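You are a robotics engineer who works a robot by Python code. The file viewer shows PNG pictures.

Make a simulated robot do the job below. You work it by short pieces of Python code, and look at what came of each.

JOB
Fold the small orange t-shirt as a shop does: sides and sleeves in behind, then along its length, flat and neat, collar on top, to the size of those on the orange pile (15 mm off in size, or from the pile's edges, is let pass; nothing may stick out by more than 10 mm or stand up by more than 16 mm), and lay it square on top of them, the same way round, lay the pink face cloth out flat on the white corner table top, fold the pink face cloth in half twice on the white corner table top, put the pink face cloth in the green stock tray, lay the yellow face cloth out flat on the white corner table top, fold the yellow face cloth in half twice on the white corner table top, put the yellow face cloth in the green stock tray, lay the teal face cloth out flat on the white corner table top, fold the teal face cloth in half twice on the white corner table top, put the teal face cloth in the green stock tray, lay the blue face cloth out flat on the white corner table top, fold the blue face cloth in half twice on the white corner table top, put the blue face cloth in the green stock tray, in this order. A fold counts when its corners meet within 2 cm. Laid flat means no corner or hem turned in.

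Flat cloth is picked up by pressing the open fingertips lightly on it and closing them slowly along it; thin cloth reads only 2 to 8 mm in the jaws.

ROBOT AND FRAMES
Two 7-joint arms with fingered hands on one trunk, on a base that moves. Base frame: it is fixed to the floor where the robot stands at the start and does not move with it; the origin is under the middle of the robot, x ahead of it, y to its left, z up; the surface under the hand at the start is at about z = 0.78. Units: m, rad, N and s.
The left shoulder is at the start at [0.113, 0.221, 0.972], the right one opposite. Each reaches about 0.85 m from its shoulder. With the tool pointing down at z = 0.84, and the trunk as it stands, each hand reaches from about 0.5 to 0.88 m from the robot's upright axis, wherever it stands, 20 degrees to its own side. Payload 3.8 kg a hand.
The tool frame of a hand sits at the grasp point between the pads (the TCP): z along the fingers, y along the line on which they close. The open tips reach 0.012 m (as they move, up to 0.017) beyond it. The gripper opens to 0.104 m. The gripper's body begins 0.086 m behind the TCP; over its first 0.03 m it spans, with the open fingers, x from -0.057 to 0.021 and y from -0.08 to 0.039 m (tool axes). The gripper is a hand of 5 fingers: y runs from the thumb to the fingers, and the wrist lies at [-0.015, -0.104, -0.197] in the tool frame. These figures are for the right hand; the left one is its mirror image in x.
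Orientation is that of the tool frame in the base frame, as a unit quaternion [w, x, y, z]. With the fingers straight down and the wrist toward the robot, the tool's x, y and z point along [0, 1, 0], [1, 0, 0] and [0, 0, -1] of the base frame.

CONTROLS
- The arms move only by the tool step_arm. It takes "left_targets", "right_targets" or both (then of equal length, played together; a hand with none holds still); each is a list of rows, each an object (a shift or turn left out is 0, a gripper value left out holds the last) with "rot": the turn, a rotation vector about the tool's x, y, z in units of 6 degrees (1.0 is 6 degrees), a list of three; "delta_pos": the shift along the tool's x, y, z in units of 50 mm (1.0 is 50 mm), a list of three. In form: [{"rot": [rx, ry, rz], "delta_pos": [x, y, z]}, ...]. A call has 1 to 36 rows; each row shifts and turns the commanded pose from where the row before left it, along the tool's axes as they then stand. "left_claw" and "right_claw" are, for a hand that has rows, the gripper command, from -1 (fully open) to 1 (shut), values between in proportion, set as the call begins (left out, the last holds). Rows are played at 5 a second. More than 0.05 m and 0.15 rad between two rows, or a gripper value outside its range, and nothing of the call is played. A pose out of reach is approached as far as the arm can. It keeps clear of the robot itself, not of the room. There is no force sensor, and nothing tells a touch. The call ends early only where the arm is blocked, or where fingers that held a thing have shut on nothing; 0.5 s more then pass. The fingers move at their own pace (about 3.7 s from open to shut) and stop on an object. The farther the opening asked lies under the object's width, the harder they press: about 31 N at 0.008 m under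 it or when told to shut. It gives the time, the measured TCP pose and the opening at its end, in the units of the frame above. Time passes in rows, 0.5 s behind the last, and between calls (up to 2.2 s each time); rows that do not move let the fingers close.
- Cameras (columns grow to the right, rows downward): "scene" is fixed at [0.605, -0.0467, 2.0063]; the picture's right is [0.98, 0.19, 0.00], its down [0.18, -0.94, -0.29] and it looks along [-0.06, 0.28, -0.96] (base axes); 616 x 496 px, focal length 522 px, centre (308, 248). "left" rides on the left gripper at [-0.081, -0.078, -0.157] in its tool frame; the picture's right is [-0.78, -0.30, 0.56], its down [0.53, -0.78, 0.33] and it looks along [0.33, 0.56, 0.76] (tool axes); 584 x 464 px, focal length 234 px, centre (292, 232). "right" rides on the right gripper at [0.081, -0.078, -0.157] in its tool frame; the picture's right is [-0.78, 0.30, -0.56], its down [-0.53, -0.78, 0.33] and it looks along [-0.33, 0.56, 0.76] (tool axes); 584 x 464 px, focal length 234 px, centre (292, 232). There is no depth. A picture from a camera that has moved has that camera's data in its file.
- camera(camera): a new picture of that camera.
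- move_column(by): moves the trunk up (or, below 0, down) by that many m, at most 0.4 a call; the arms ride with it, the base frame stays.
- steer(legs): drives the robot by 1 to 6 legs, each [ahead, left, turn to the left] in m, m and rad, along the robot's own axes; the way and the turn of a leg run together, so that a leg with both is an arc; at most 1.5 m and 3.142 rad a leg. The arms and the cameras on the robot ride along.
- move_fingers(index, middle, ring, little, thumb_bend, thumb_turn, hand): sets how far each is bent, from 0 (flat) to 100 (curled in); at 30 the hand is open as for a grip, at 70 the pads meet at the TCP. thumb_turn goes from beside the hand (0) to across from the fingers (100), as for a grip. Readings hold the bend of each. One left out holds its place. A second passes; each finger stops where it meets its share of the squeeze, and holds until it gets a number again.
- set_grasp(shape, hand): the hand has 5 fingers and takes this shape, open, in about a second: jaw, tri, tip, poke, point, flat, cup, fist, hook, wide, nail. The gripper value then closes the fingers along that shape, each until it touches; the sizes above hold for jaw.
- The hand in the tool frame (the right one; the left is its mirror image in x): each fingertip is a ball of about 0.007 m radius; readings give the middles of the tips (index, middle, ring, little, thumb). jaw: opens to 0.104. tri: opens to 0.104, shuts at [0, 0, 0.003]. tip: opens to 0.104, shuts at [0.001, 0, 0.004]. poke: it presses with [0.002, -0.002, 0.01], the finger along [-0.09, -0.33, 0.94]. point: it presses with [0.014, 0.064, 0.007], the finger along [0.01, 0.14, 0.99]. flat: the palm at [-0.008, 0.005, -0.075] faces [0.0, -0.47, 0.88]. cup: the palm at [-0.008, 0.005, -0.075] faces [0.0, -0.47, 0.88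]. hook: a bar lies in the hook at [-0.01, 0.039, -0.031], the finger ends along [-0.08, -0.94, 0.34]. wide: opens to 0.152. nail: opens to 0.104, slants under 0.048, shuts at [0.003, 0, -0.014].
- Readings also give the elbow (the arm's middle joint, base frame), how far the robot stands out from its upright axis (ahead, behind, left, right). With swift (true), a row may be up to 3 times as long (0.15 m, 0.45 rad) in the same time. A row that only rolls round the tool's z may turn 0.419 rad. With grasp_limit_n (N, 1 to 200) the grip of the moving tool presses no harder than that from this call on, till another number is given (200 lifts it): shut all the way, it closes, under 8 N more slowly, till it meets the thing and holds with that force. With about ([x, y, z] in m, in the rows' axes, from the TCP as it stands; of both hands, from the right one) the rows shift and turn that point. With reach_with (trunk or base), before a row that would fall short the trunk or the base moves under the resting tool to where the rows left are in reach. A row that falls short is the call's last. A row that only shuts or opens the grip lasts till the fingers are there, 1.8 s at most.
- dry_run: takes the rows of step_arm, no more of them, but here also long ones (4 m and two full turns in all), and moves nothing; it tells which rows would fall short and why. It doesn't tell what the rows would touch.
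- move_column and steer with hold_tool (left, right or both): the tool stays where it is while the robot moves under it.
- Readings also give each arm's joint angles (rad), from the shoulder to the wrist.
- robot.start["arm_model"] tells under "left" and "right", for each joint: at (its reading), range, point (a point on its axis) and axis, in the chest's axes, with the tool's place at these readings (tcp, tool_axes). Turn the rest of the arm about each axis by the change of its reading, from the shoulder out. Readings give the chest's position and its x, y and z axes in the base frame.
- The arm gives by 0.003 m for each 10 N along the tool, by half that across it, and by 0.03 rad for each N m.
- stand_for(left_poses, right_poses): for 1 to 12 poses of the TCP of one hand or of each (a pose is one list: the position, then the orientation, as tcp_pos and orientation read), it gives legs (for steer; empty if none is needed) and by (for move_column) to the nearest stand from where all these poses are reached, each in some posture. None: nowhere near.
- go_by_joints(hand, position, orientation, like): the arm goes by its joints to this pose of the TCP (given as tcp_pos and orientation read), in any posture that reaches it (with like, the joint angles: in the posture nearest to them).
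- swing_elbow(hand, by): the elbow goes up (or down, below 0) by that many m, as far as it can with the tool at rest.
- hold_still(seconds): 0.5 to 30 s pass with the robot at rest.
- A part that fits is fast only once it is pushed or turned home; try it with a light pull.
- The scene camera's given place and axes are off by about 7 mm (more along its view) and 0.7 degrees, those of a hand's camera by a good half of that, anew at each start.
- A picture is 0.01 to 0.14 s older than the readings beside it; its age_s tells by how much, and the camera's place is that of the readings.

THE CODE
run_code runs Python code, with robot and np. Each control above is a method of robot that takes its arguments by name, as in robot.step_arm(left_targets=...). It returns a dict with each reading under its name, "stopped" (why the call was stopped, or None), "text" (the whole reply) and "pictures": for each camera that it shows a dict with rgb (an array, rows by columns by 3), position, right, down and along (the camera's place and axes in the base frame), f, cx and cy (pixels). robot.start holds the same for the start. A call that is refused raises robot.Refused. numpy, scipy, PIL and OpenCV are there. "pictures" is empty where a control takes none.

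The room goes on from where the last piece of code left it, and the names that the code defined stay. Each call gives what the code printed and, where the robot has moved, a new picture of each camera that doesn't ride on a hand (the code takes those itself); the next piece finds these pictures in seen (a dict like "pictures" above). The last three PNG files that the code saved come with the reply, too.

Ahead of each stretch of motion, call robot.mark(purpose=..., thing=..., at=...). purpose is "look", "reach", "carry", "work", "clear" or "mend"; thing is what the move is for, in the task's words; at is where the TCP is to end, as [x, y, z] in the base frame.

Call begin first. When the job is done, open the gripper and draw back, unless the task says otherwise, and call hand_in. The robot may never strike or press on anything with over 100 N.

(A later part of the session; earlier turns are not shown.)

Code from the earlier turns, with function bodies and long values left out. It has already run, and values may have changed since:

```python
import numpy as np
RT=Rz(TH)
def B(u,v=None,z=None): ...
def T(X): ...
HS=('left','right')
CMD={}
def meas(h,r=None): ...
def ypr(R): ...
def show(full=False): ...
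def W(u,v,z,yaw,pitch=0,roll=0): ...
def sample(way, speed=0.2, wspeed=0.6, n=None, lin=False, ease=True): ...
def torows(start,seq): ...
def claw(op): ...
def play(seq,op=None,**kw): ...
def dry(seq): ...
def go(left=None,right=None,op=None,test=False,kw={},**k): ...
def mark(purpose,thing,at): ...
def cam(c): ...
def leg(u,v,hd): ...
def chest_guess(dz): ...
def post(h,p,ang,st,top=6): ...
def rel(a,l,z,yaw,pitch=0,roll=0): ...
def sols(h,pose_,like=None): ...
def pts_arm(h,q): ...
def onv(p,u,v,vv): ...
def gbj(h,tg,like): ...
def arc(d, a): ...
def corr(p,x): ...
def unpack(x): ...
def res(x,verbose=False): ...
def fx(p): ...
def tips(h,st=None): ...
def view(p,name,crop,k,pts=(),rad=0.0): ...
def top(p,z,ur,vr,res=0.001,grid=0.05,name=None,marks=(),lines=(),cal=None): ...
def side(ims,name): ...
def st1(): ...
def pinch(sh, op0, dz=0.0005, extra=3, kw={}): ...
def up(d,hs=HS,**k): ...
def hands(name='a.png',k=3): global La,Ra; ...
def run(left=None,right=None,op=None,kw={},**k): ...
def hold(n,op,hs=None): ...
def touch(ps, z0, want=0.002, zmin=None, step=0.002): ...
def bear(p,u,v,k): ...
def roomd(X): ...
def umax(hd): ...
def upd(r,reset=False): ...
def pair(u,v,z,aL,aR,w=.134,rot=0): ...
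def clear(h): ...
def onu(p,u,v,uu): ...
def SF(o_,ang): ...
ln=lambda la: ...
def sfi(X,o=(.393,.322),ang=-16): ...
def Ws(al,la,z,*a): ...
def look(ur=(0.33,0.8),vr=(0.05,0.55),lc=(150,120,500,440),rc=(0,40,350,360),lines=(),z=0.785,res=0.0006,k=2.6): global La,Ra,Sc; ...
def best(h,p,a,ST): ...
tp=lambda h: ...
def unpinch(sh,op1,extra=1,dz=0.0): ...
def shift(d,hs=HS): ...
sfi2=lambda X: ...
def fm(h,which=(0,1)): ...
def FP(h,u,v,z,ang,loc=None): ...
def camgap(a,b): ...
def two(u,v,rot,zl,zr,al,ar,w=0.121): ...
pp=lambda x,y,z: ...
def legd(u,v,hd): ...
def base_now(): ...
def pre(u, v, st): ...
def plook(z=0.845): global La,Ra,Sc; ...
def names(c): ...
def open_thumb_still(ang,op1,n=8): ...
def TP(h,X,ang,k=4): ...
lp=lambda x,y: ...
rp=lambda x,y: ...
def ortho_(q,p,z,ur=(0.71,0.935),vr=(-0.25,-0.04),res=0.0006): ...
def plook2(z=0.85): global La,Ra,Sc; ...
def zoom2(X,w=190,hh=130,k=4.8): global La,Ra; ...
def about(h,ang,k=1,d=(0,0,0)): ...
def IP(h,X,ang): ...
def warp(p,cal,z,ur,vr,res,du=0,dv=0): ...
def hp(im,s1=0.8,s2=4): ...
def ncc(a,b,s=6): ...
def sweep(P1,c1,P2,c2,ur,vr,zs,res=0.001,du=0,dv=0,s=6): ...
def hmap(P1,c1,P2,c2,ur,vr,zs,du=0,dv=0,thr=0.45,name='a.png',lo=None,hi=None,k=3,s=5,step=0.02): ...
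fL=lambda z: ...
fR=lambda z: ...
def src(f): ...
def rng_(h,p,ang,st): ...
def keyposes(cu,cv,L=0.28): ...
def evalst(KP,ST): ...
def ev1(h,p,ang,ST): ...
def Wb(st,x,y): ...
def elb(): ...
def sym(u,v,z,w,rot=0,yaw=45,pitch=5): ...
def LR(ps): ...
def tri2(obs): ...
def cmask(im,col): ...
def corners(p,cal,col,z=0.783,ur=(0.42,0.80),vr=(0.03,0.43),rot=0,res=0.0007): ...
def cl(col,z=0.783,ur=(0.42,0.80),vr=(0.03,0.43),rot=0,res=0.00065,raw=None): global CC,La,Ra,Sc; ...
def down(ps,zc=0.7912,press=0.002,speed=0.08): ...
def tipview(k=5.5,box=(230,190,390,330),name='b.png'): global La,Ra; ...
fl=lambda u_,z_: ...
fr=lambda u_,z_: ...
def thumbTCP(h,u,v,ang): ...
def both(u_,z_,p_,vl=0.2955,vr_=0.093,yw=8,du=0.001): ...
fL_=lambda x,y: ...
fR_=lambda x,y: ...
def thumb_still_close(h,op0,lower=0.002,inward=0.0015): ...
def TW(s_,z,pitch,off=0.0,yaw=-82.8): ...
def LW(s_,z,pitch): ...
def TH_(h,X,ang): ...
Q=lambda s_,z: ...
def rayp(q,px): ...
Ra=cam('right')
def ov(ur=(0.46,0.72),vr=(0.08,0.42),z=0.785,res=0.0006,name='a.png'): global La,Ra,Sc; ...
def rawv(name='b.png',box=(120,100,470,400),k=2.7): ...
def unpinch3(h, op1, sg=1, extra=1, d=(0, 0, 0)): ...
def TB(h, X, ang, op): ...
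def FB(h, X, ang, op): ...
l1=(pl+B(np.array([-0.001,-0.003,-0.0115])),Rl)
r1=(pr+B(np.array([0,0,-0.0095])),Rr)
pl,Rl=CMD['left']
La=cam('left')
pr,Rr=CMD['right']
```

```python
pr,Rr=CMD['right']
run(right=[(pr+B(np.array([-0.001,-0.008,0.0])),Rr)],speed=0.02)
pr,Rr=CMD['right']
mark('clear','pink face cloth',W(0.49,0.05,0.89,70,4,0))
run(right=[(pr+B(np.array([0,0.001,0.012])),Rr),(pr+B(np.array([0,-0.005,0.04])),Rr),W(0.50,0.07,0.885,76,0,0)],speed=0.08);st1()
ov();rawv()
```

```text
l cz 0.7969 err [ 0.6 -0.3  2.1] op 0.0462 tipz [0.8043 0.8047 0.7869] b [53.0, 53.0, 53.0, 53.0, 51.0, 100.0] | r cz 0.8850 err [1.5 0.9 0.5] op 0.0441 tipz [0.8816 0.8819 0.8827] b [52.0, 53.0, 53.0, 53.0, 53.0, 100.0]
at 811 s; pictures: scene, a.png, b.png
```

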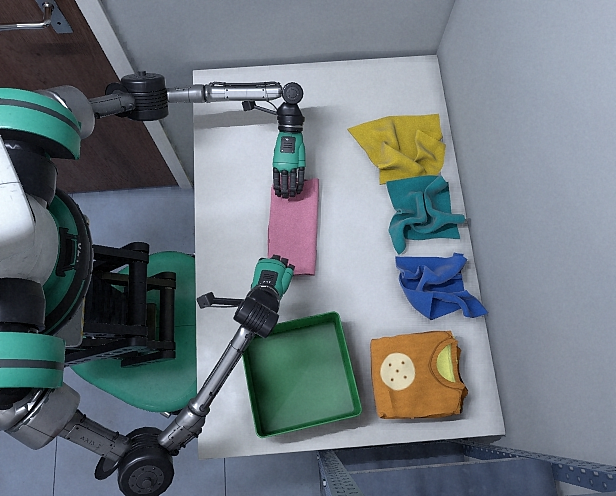

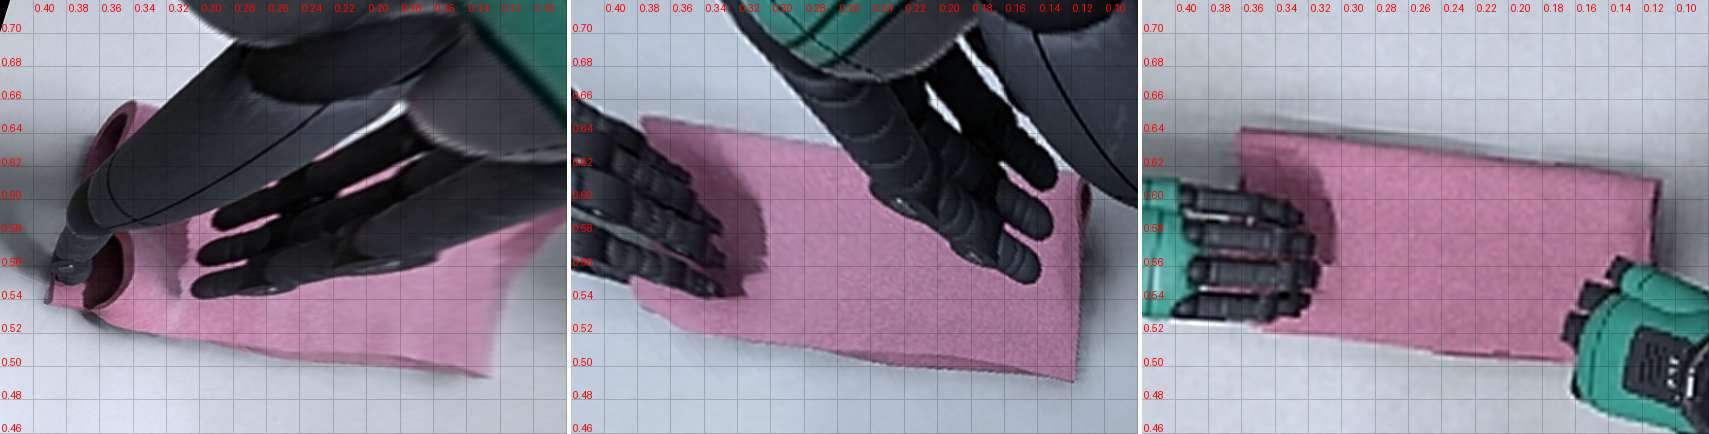

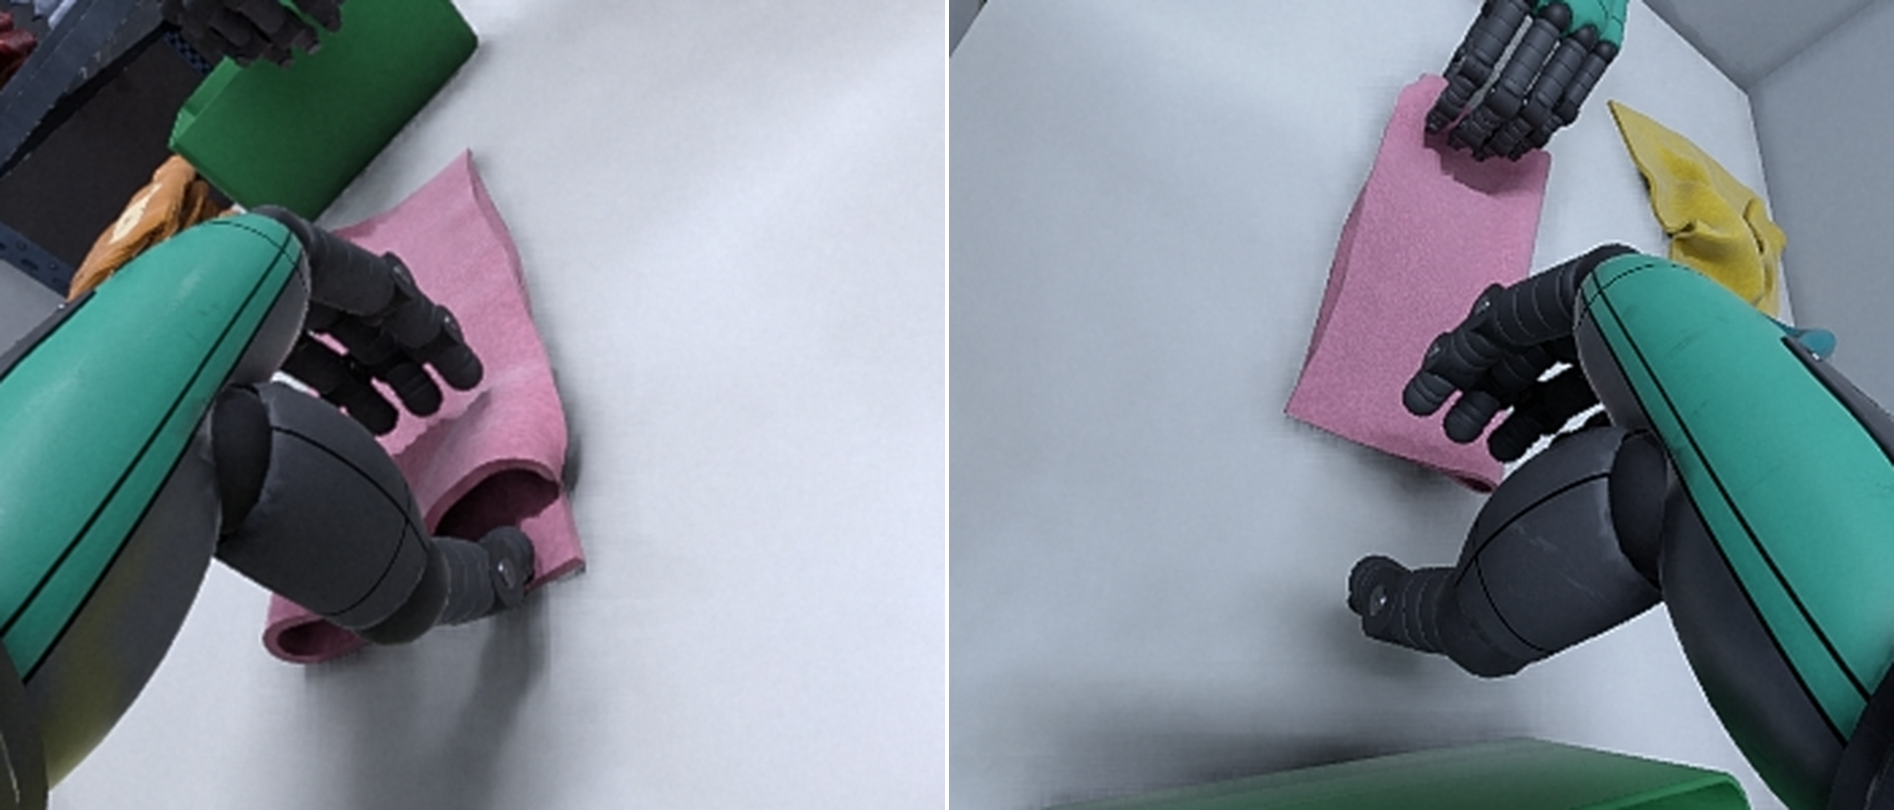

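```python
pl,Rl=CMD['left']
run(left=[(pl+B(np.array([0,0,0.0075])),Rl)],speed=0.04);st1();print((tips('left')@RT).round(3))
ov(res=0.00055,z=0.783)
side([view(La,'b.png',(240,230,360,340),7.5),view(Ra,'b.png',(225,215,335,305),9)],'b.png')
```

```text
l cz 0.8044 err [-0.1  0.7 -0.7] op 0.0475 tipz [0.8091 0.8094 0.7902] b [53.0, 53.0, 53.0, 53.0, 51.0, 100.0] | r cz 0.8850 err [1.6 1.2 0.4] op 0.0441 tipz [0.8815 0.8818 0.8826] b [52.0, 53.0, 53.0, 53.0, 53.0, 100.0]
[[0.539 0.32  0.809]
 [0.557 0.316 0.809]
 [0.573 0.316 0.812]
 [0.588 0.316 0.826]
 [0.556 0.379 0.79 ]]
at 812 s; pictures: scene, a.png, b.png
```

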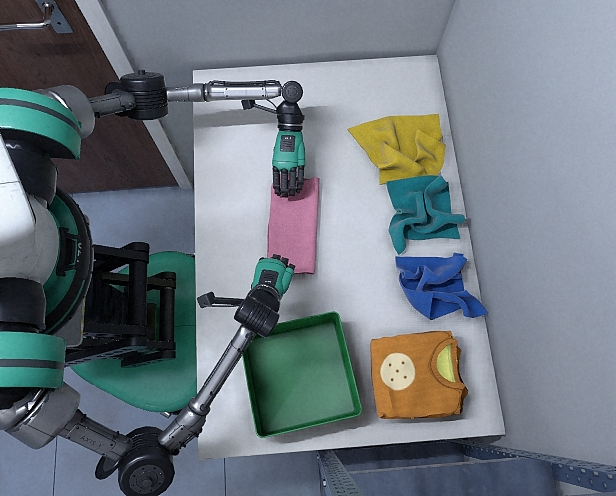

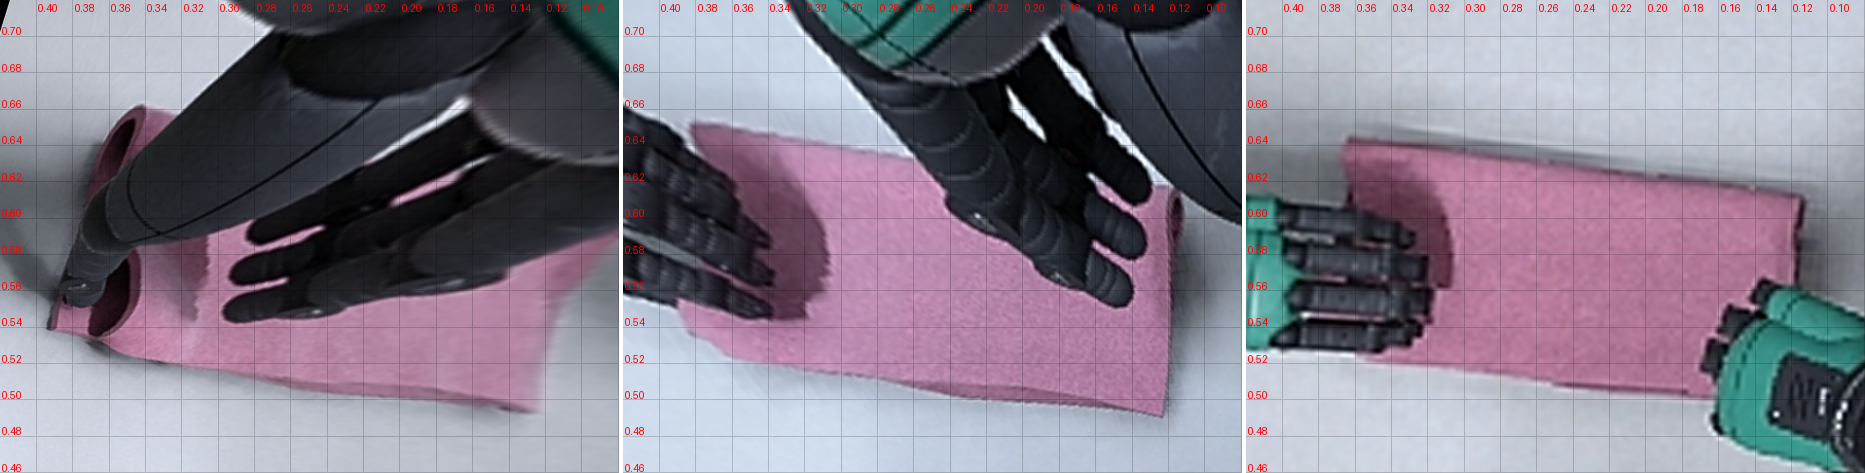

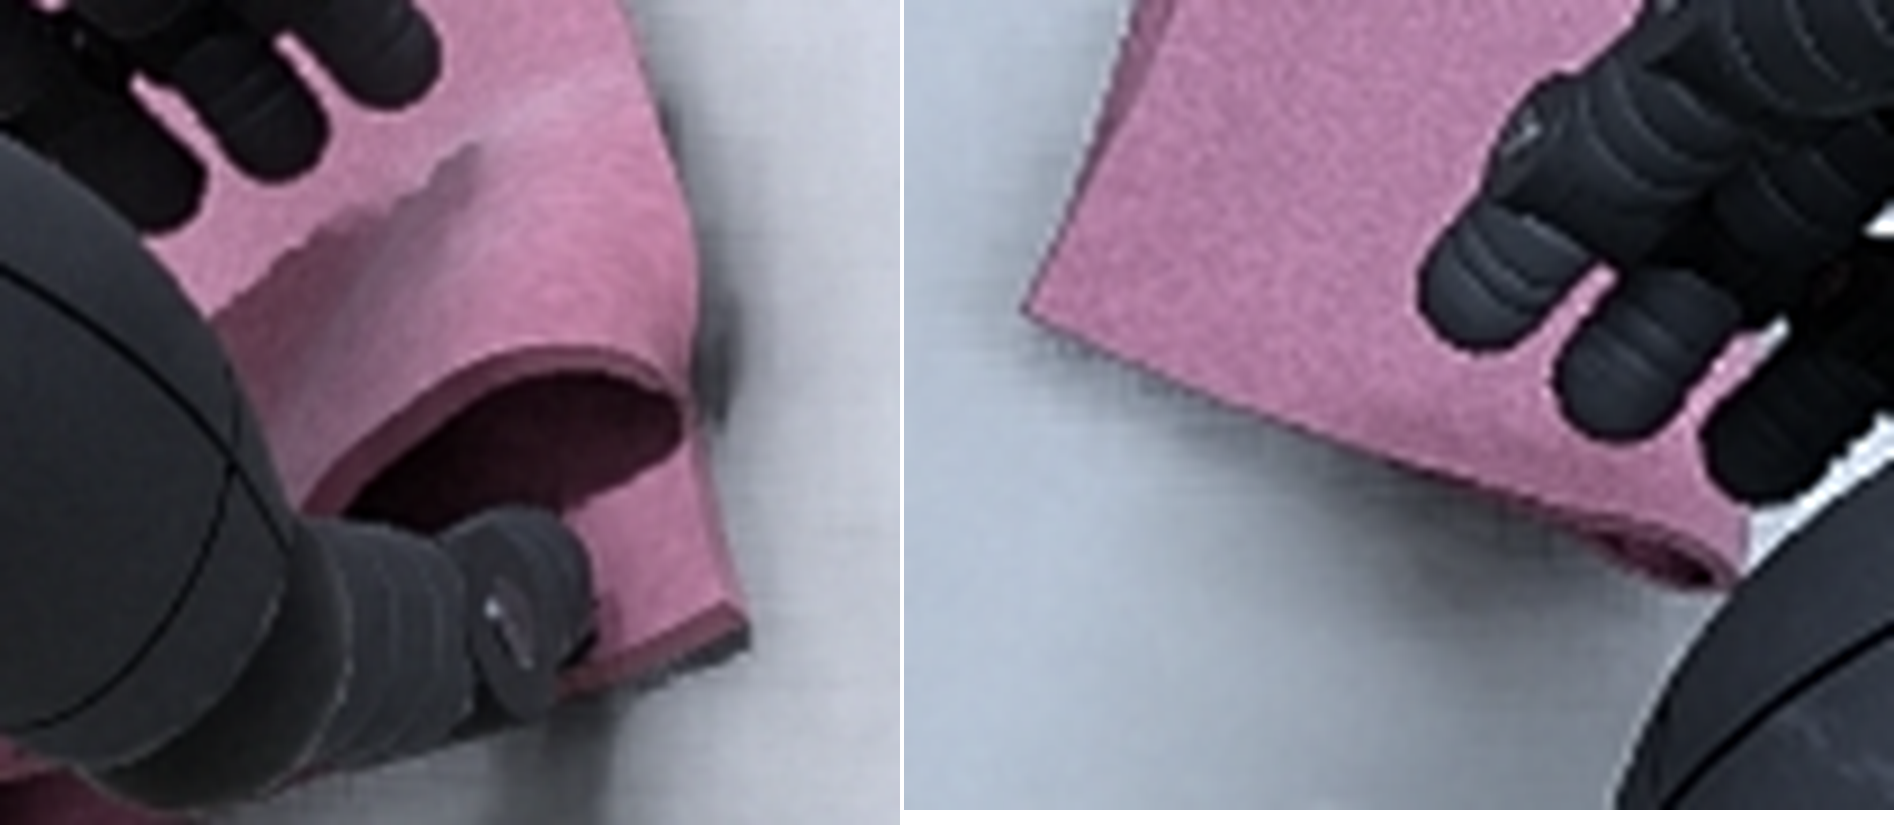

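```python
ERR={h:meas(h)[0]-CMD[h][0] for h in HS}
aL=(-98,5,0)
tgt=TB('left',(0.553,0.377,0.7905),aL,0.035)
mark('mend','pink face cloth',tgt)
run(left=[(tgt[0]+np.array([0,0,0.005]),W(0,0,0,-98,11,0)[1]),tgt],op={'left':0.035},speed=0.04);st1();print((tips('left')@RT).round(3))
La=cam('left');i0=view(La,'b.png',(240,210,360,340),5)
pinch({'left':0.9},0.035,dz=0.0,kw=dict(grasp_limit_n=15))
st1();print((tips('left')@RT).round(3))
La=cam('left');Ra=cam('right')
side([i0,view(La,'b.png',(240,210,360,340),5),view(Ra,'b.png',(250,105,370,235),5)],'b.png')
```

```text
l cz 0.7979 err [ 0.4  0.5 -0.6] op 0.0352 tipz [0.7958 0.7962 0.7917] b [57.0, 56.0, 57.0, 57.0, 56.0, 100.0] | r cz 0.8850 err [1.7 1.1 0.2] op 0.0441 tipz [0.8813 0.8816 0.8824] b [52.0, 53.0, 53.0, 53.0, 53.0, 100.0]
[[0.54  0.33  0.796]
 [0.557 0.326 0.796]
 [0.573 0.324 0.8  ]
 [0.589 0.321 0.812]
 [0.553 0.377 0.792]]
l cz 0.7979 err [ 1.   0.5 -0.3] op 0.0 tipz [0.7941 0.7925 0.7929] b [69.0, 71.0, 72.0, 72.0, 70.0, 100.0] | r cz 0.8850 err [1.8 1.2 0.2] op 0.0441 tipz [0.8813 0.8816 0.8824] b [52.0, 53.0, 53.0, 53.0, 53.0, 100.0]
[[0.541 0.334 0.794]
 [0.559 0.333 0.792]
 [0.577 0.335 0.797]
 [0.59  0.331 0.809]
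 [0.549 0.349 0.793]]
at 815 s; pictures: scene, b.png
```

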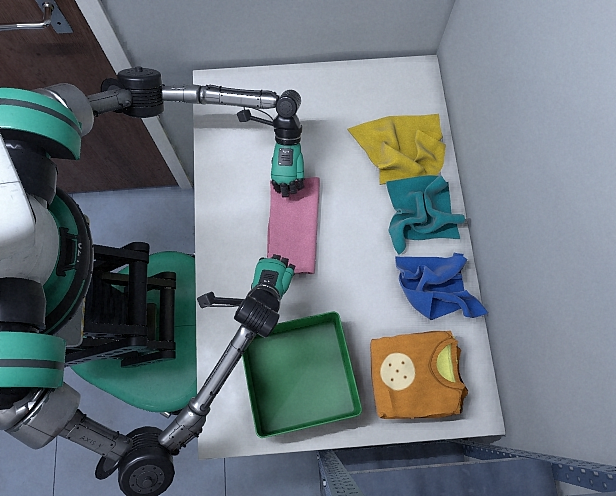

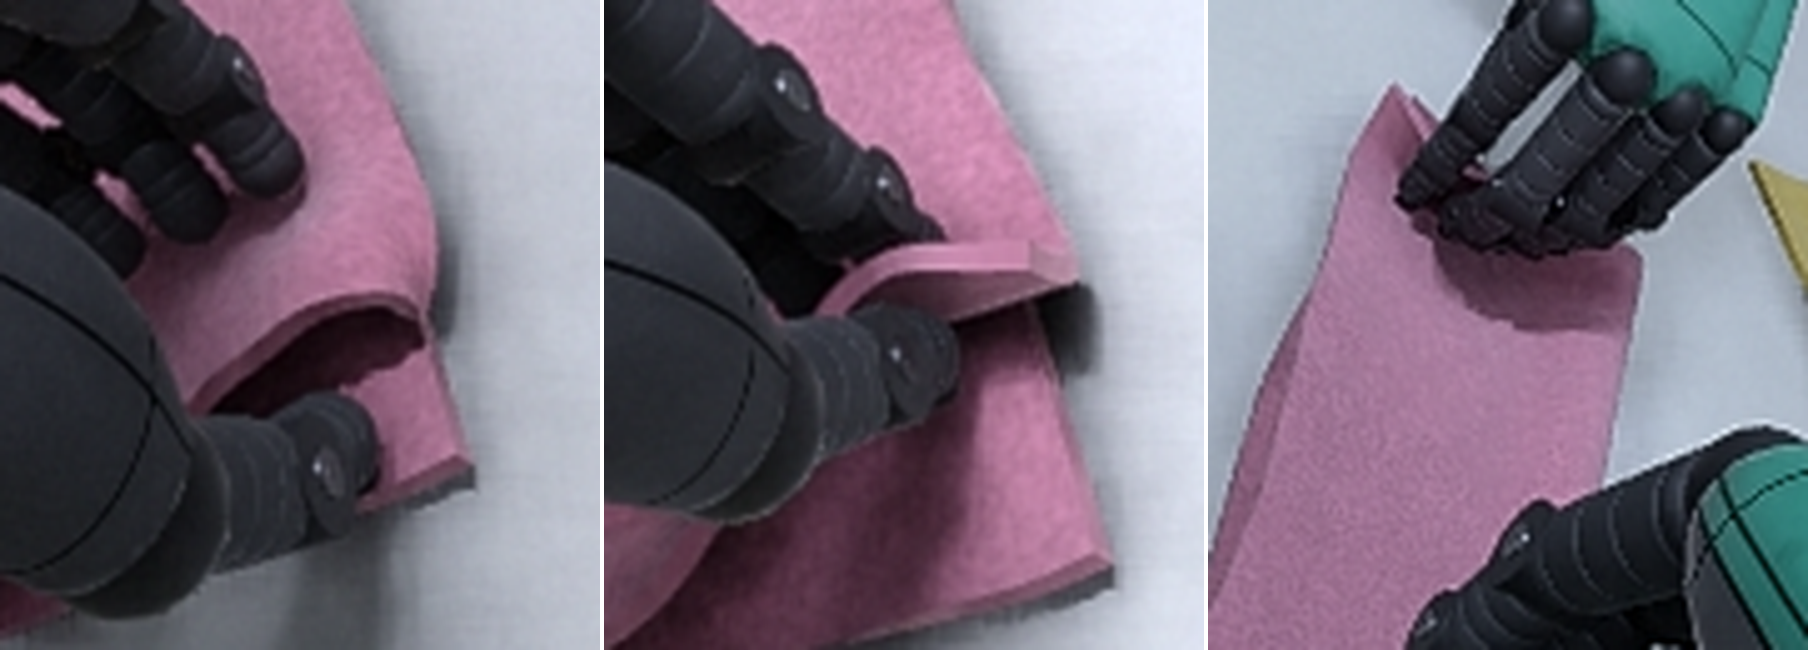

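```python
p=T(CMD['left'][0]);print(p)
run(left=[W(p[0]+0.008,p[1]+0.001,p[2]+0.025,-98,8,0),W(p[0]+0.025,p[1]+0.004,p[2]+0.06,-98,14,0)],speed=0.07)
ov(res=0.00055,z=0.783);rawv()
```

```text
[0.54765257 0.33773796 0.79788926]
at 817 s; pictures: scene, a.png, b.png
```

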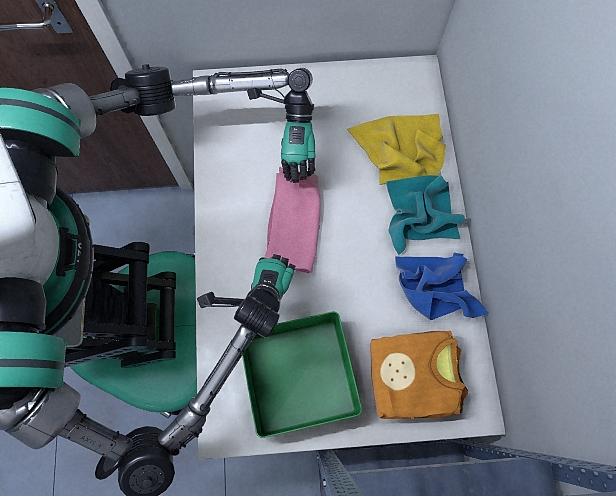

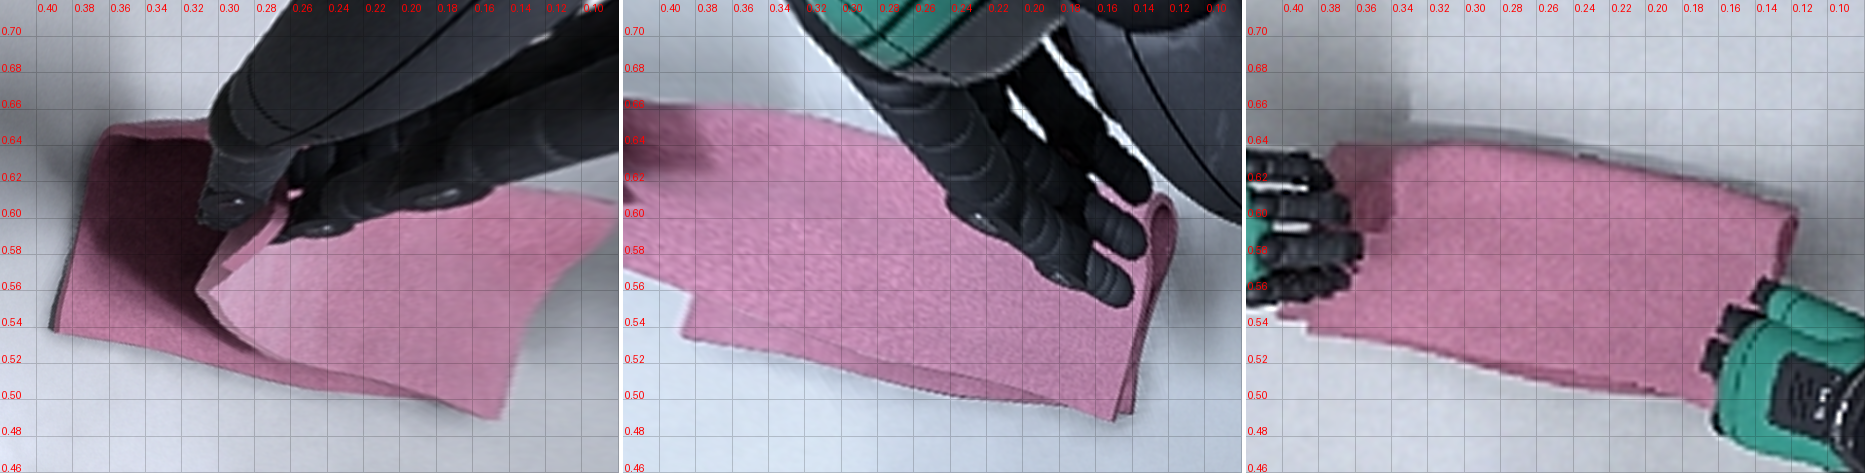

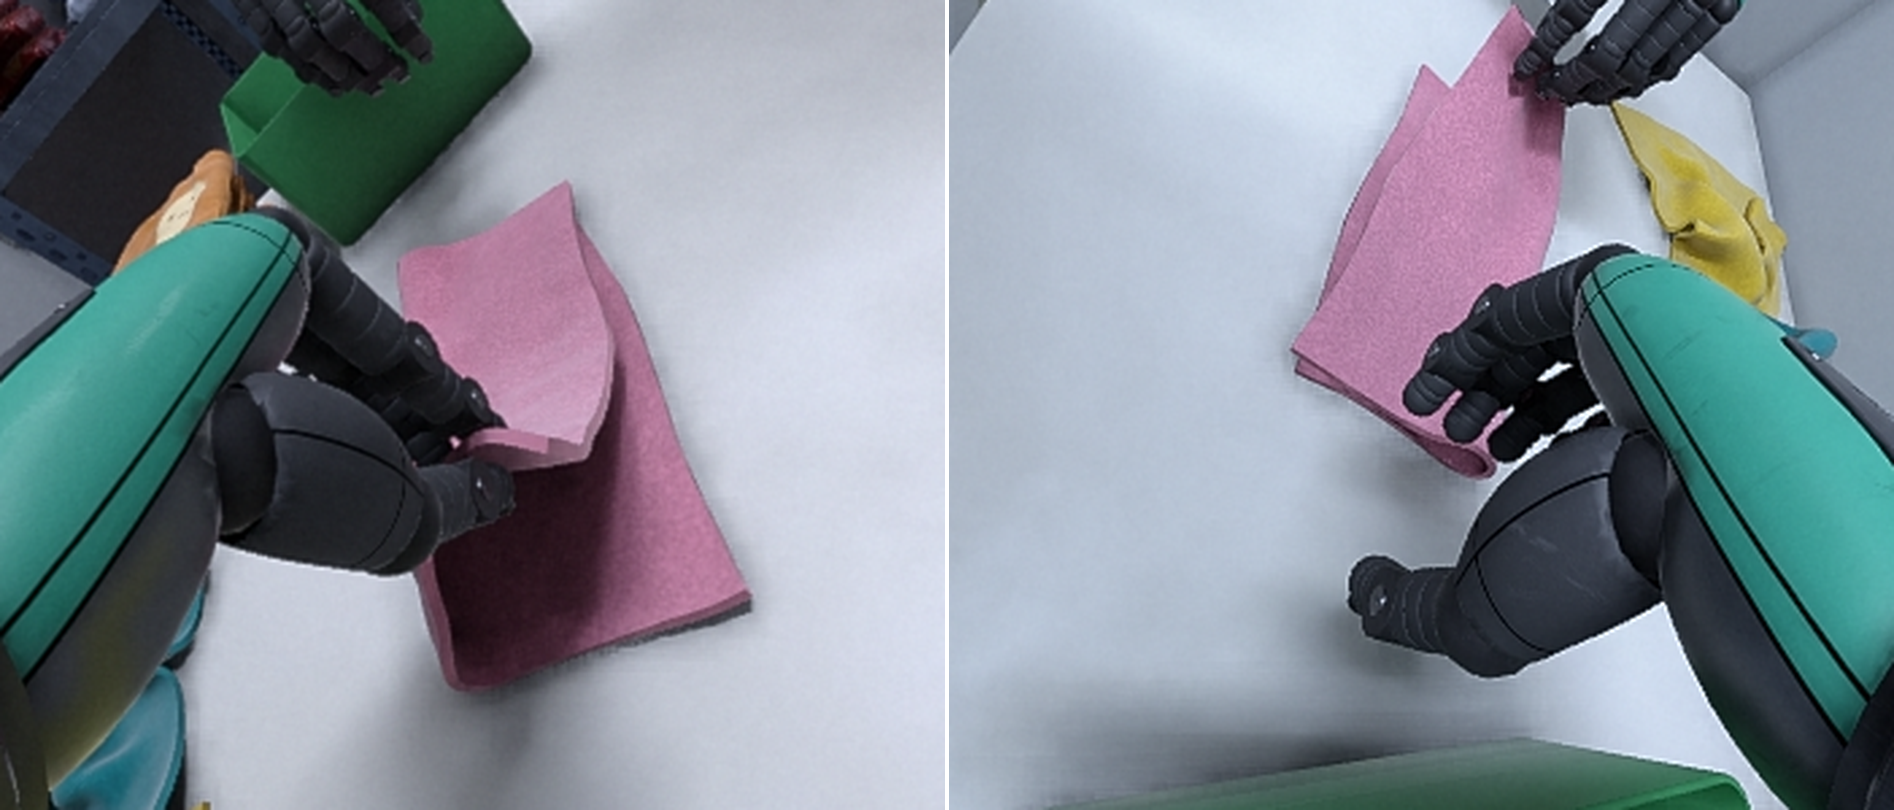

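```python
st=(0.055,0.11,-0.4,0.17)
for P,A_ in (((0.62,-0.17,0.95),(-38,5,0)),((0.56,-0.12,1.04),(-38,10,0)),((0.505,-0.075,0.805),(-38,-5,0)),((0.505,-0.075,0.805),(-45,-8,0)),((0.535,0.39,0.80),(-50,13,0))):
    print(rng_('left',P,A_,st))
st2=(0.055,0.0,-5,0.17)
for P,A_ in (((0.62,-0.17,0.95),(-38,5,0)),((0.505,-0.075,0.805),(-38,-5,0))):
    print(rng_('left',P,A_,st2))
print(rng_('right',(0.53,-0.165,0.805),(52,-5,0),st))
print(rng_('right',(0.58,0.35,0.817),(80,10,0),st))
```

```text
l (0.62, -0.17, 0.95) (-38, 5, 0) NONE slack 0.025
l (0.56, -0.12, 1.04) (-38, 10, 0) slack 0.117 n 46 bestsc 0.40 elb u 0.29..0.40 v 0.21..0.30 z 1.03..1.36 clear 0.18..0.26
l (0.505, -0.075, 0.805) (-38, -5, 0) slack 0.114 n 43 bestsc 0.38 elb u 0.24..0.39 v 0.22..0.31 z 0.93..1.24 clear 0.08..0.08
l (0.505, -0.075, 0.805) (-45, -8, 0) slack 0.104 n 45 bestsc 0.40 elb u 0.23..0.39 v 0.21..0.30 z 0.94..1.23 clear 0.08..0.08
l (0.535, 0.39, 0.8) (-50, 13, 0) slack 0.181 n 60 bestsc 0.60 elb u 0.12..0.39 v 0.25..0.61 z 0.89..1.22 clear 0.03..0.14
l (0.62, -0.17, 0.95) (-38, 5, 0) slack 0.112 n 48 bestsc 0.61 elb u 0.31..0.41 v 0.09..0.22 z 0.98..1.31 clear 0.11..0.18
l (0.505, -0.075, 0.805) (-38, -5, 0) slack 0.196 n 42 bestsc 0.38 elb u 0.21..0.41 v 0.19..0.31 z 0.89..1.26 clear 0.08..0.08
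r (0.53, -0.165, 0.805) (52, -5, 0) slack 0.184 n 50 bestsc 0.33 elb u 0.17..0.38 v -0.38..-0.03 z 0.89..1.25 clear 0.05..0.07
r (0.58, 0.35, 0.817) (80, 10, 0) slack 0.025 n 38 bestsc 0.20 elb u 0.32..0.37 v -0.03..0.00 z 1.01..1.15 clear 0.09..0.16
at 817 s; pictures: none, as the robot has not moved
```

```python
mark('work','pink face cloth',W(0.557,0.363,0.801,-98,16,0))
run(left=[W(0.566,0.351,0.832,-98,15,0),W(0.557,0.361,0.802,-98,16,0)],speed=0.07)
st1();ov(res=0.00055,z=0.783);tipview()
```

```text
l cz 0.8020 err [ 0.3  0.3 -0.5] op 0.0 tipz [0.798  0.7973 0.7953] b [68.0, 71.0, 72.0, 72.0, 70.0, 100.0] | r cz 0.8850 err [1.7 1.1 0.3] op 0.0441 tipz [0.8814 0.8817 0.8825] b [52.0, 53.0, 53.0, 53.0, 53.0, 100.0]
at 819 s; pictures: scene, a.png, b.png
```

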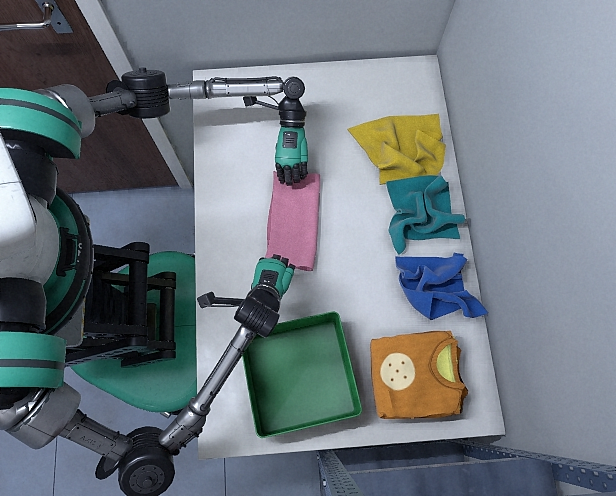

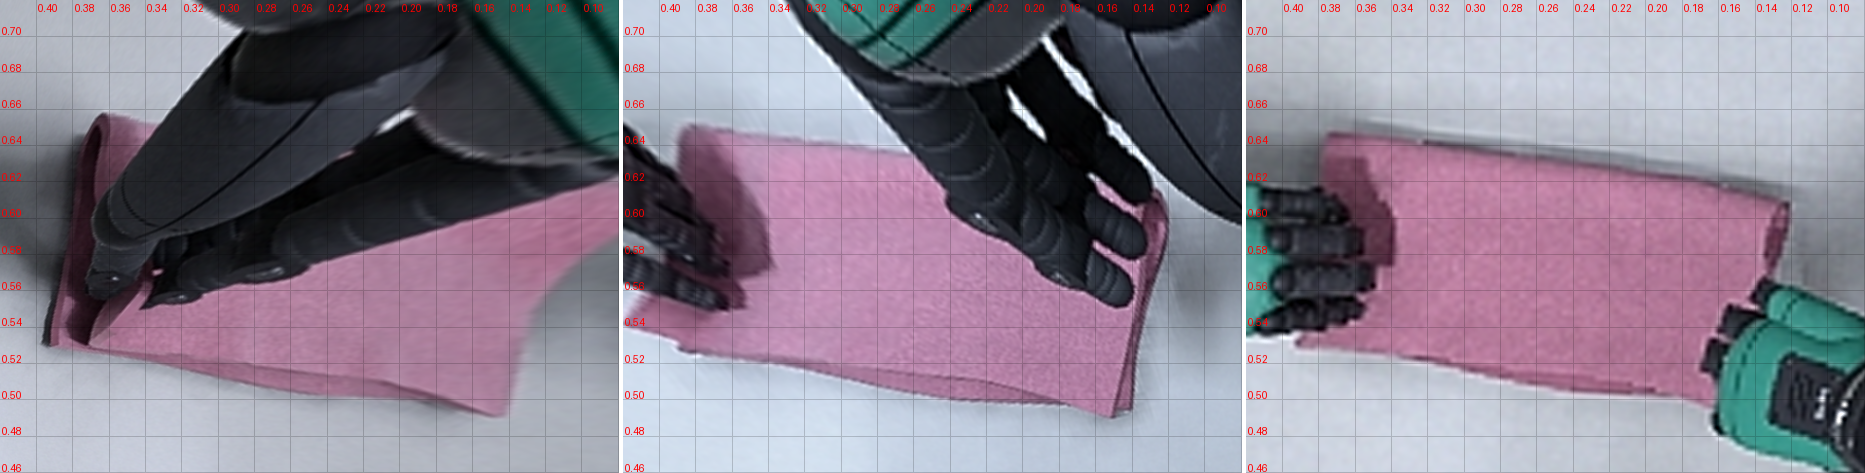

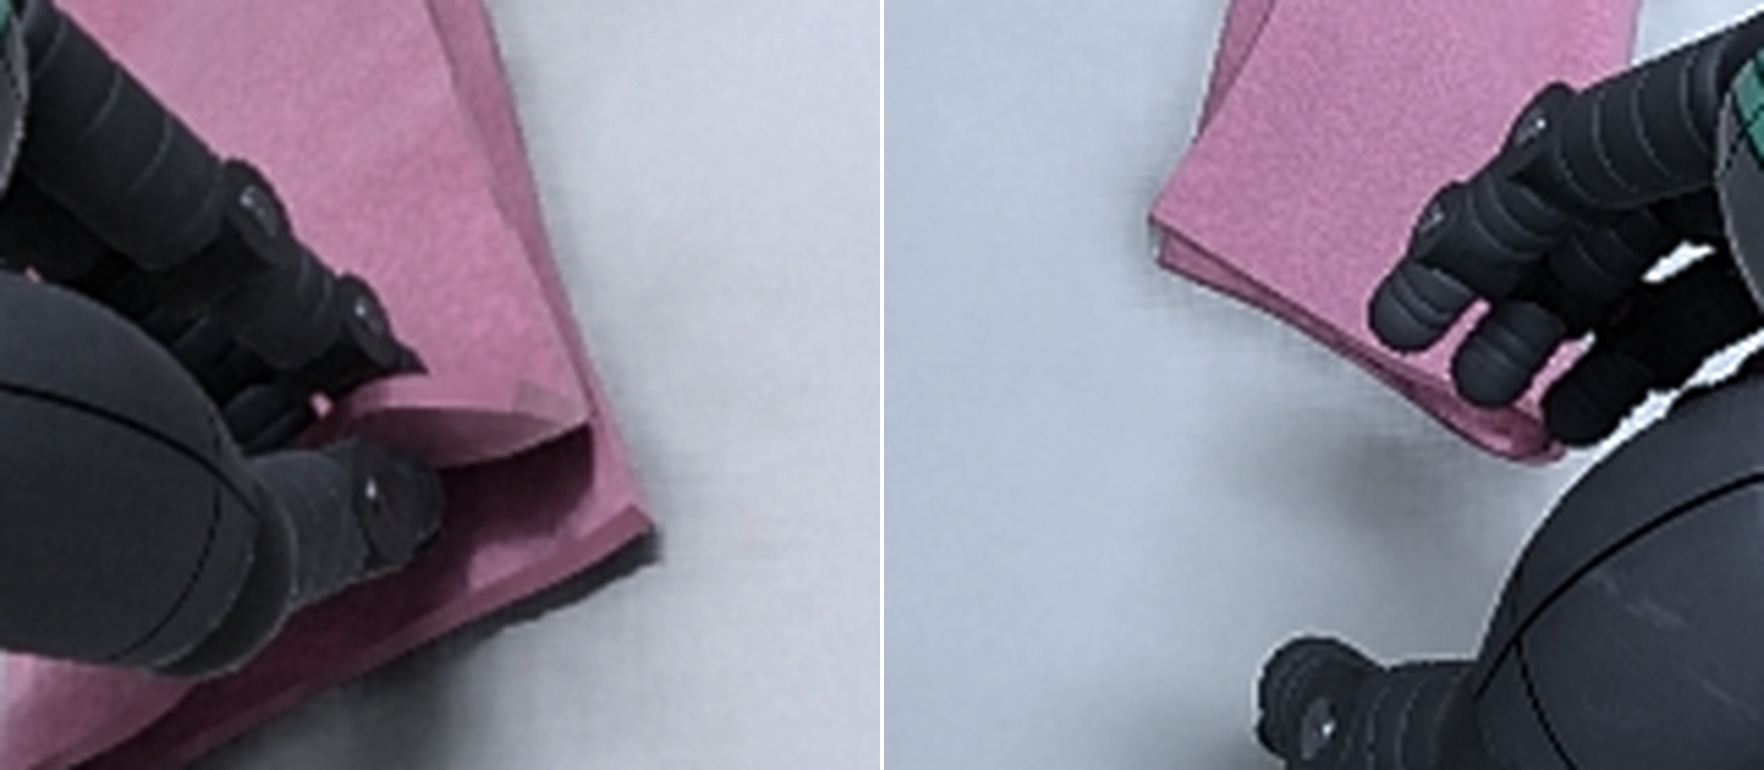

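```python
unpinch({'left':1},0.04)
mark('clear','pink face cloth',W(0.56,0.385,0.85,-98,8,0))
p=T(CMD['left'][0])
run(left=[W(p[0]+0.002,p[1]+0.012,p[2]+0.012,-98,14,0),W(p[0]+0.002,p[1]+0.005,p[2]+0.05,-98,6,0)],speed=0.08)
st1();ov(res=0.00055,z=0.783);rawv()
```

```text
l cz 0.8520 err [-0.1 -0.1 -0.4] op 0.0409 tipz [0.8501 0.8511 0.8457] b [55.0, 54.0, 55.0, 55.0, 54.0, 100.0] | r cz 0.8850 err [1.8 1.1 0.1] op 0.0441 tipz [0.8812 0.8815 0.8823] b [52.0, 53.0, 53.0, 53.0, 53.0, 100.0]
at 822 s; pictures: scene, a.png, b.png
```

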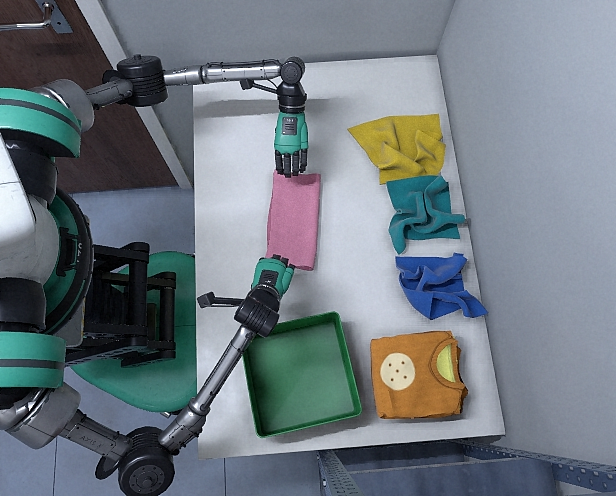

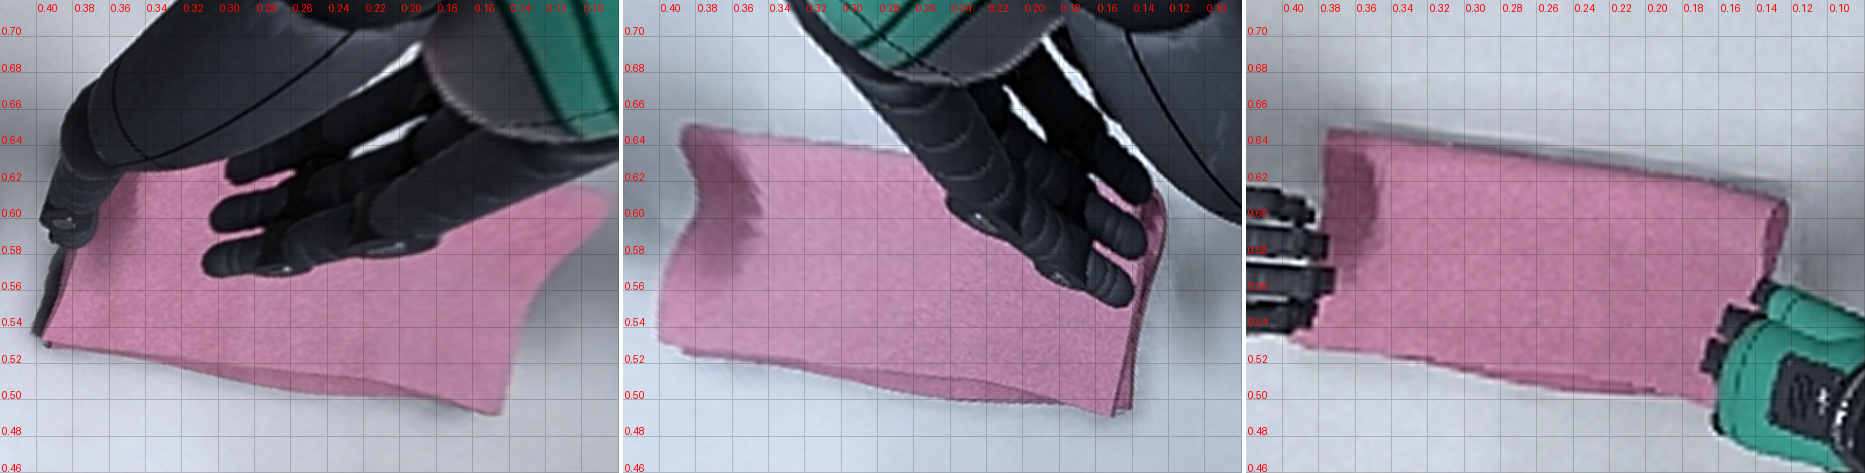

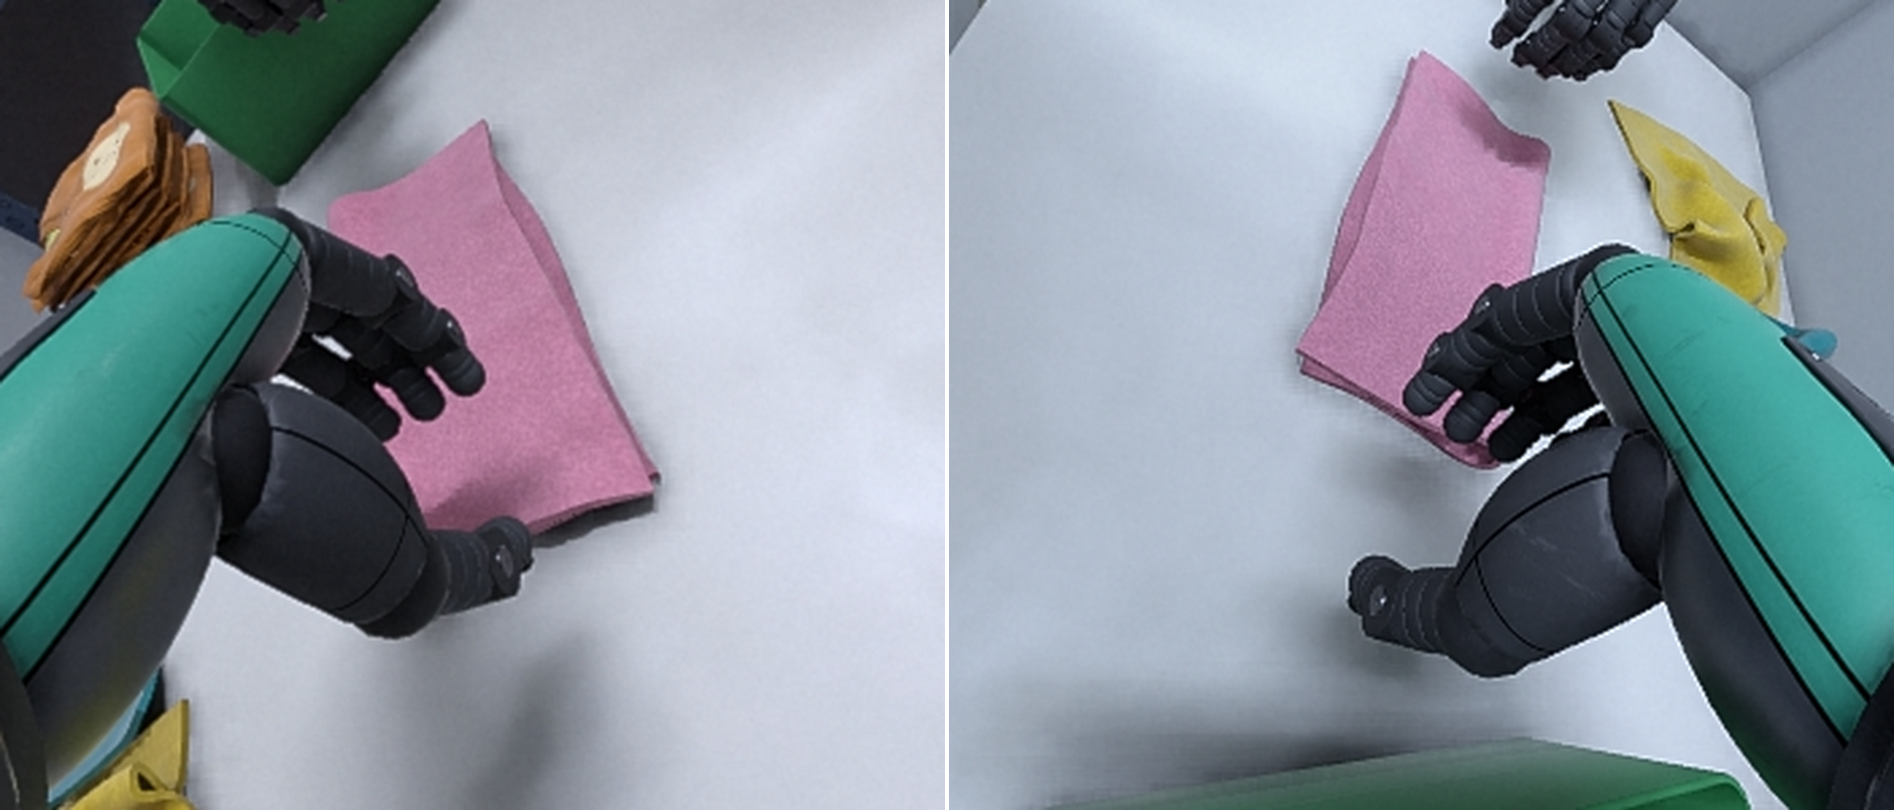

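```python
YW=-98.4
ax=np.array([np.cos(np.radians(YW+180)),np.sin(np.radians(YW+180))])   # along strip, to the left
ERR={h:meas(h)[0]-CMD[h][0] for h in HS}
aL=(YW,0,0)
tb=np.array([0.5505,0.1815])
mark('reach','pink face cloth',TB('left',(tb[0],tb[1],0.788),aL,0.04))
run(left=[W(0.56,0.28,0.855,YW,3,0),TB('left',(tb[0]+0.002,tb[1]+0.012,0.835),aL,0.04),TB('left',(tb[0],tb[1],0.812),aL,0.04)],
    right=[W(0.495,0.02,0.92,74,2,0),W(0.49,-0.05,0.95,70,6,0),W(0.49,-0.06,0.955,70,8,0)],speed=0.15,op={'left':0.04})
st1();print((tips('left')@RT).round(3),elb())
ov(res=0.00055,z=0.783);rawv()
```

```text
l cz 0.8169 err [ 0.6 -0.  -0.3] op 0.0409 tipz [0.8122 0.8131 0.8137] b [55.0, 54.0, 55.0, 55.0, 54.0, 100.0] | r cz 0.9550 err [1.6 1.  0.1] op 0.0441 tipz [0.9556 0.9555 0.948 ] b [52.0, 53.0, 53.0, 53.0, 53.0, 100.0]
l elbow [0.299 0.431 0.982] r elbow [ 0.195 -0.356  1.041]
[[0.537 0.129 0.812]
 [0.554 0.125 0.813]
 [0.57  0.123 0.817]
 [0.584 0.119 0.829]
 [0.55  0.183 0.814]] None
at 824 s; pictures: scene, a.png, b.png
```

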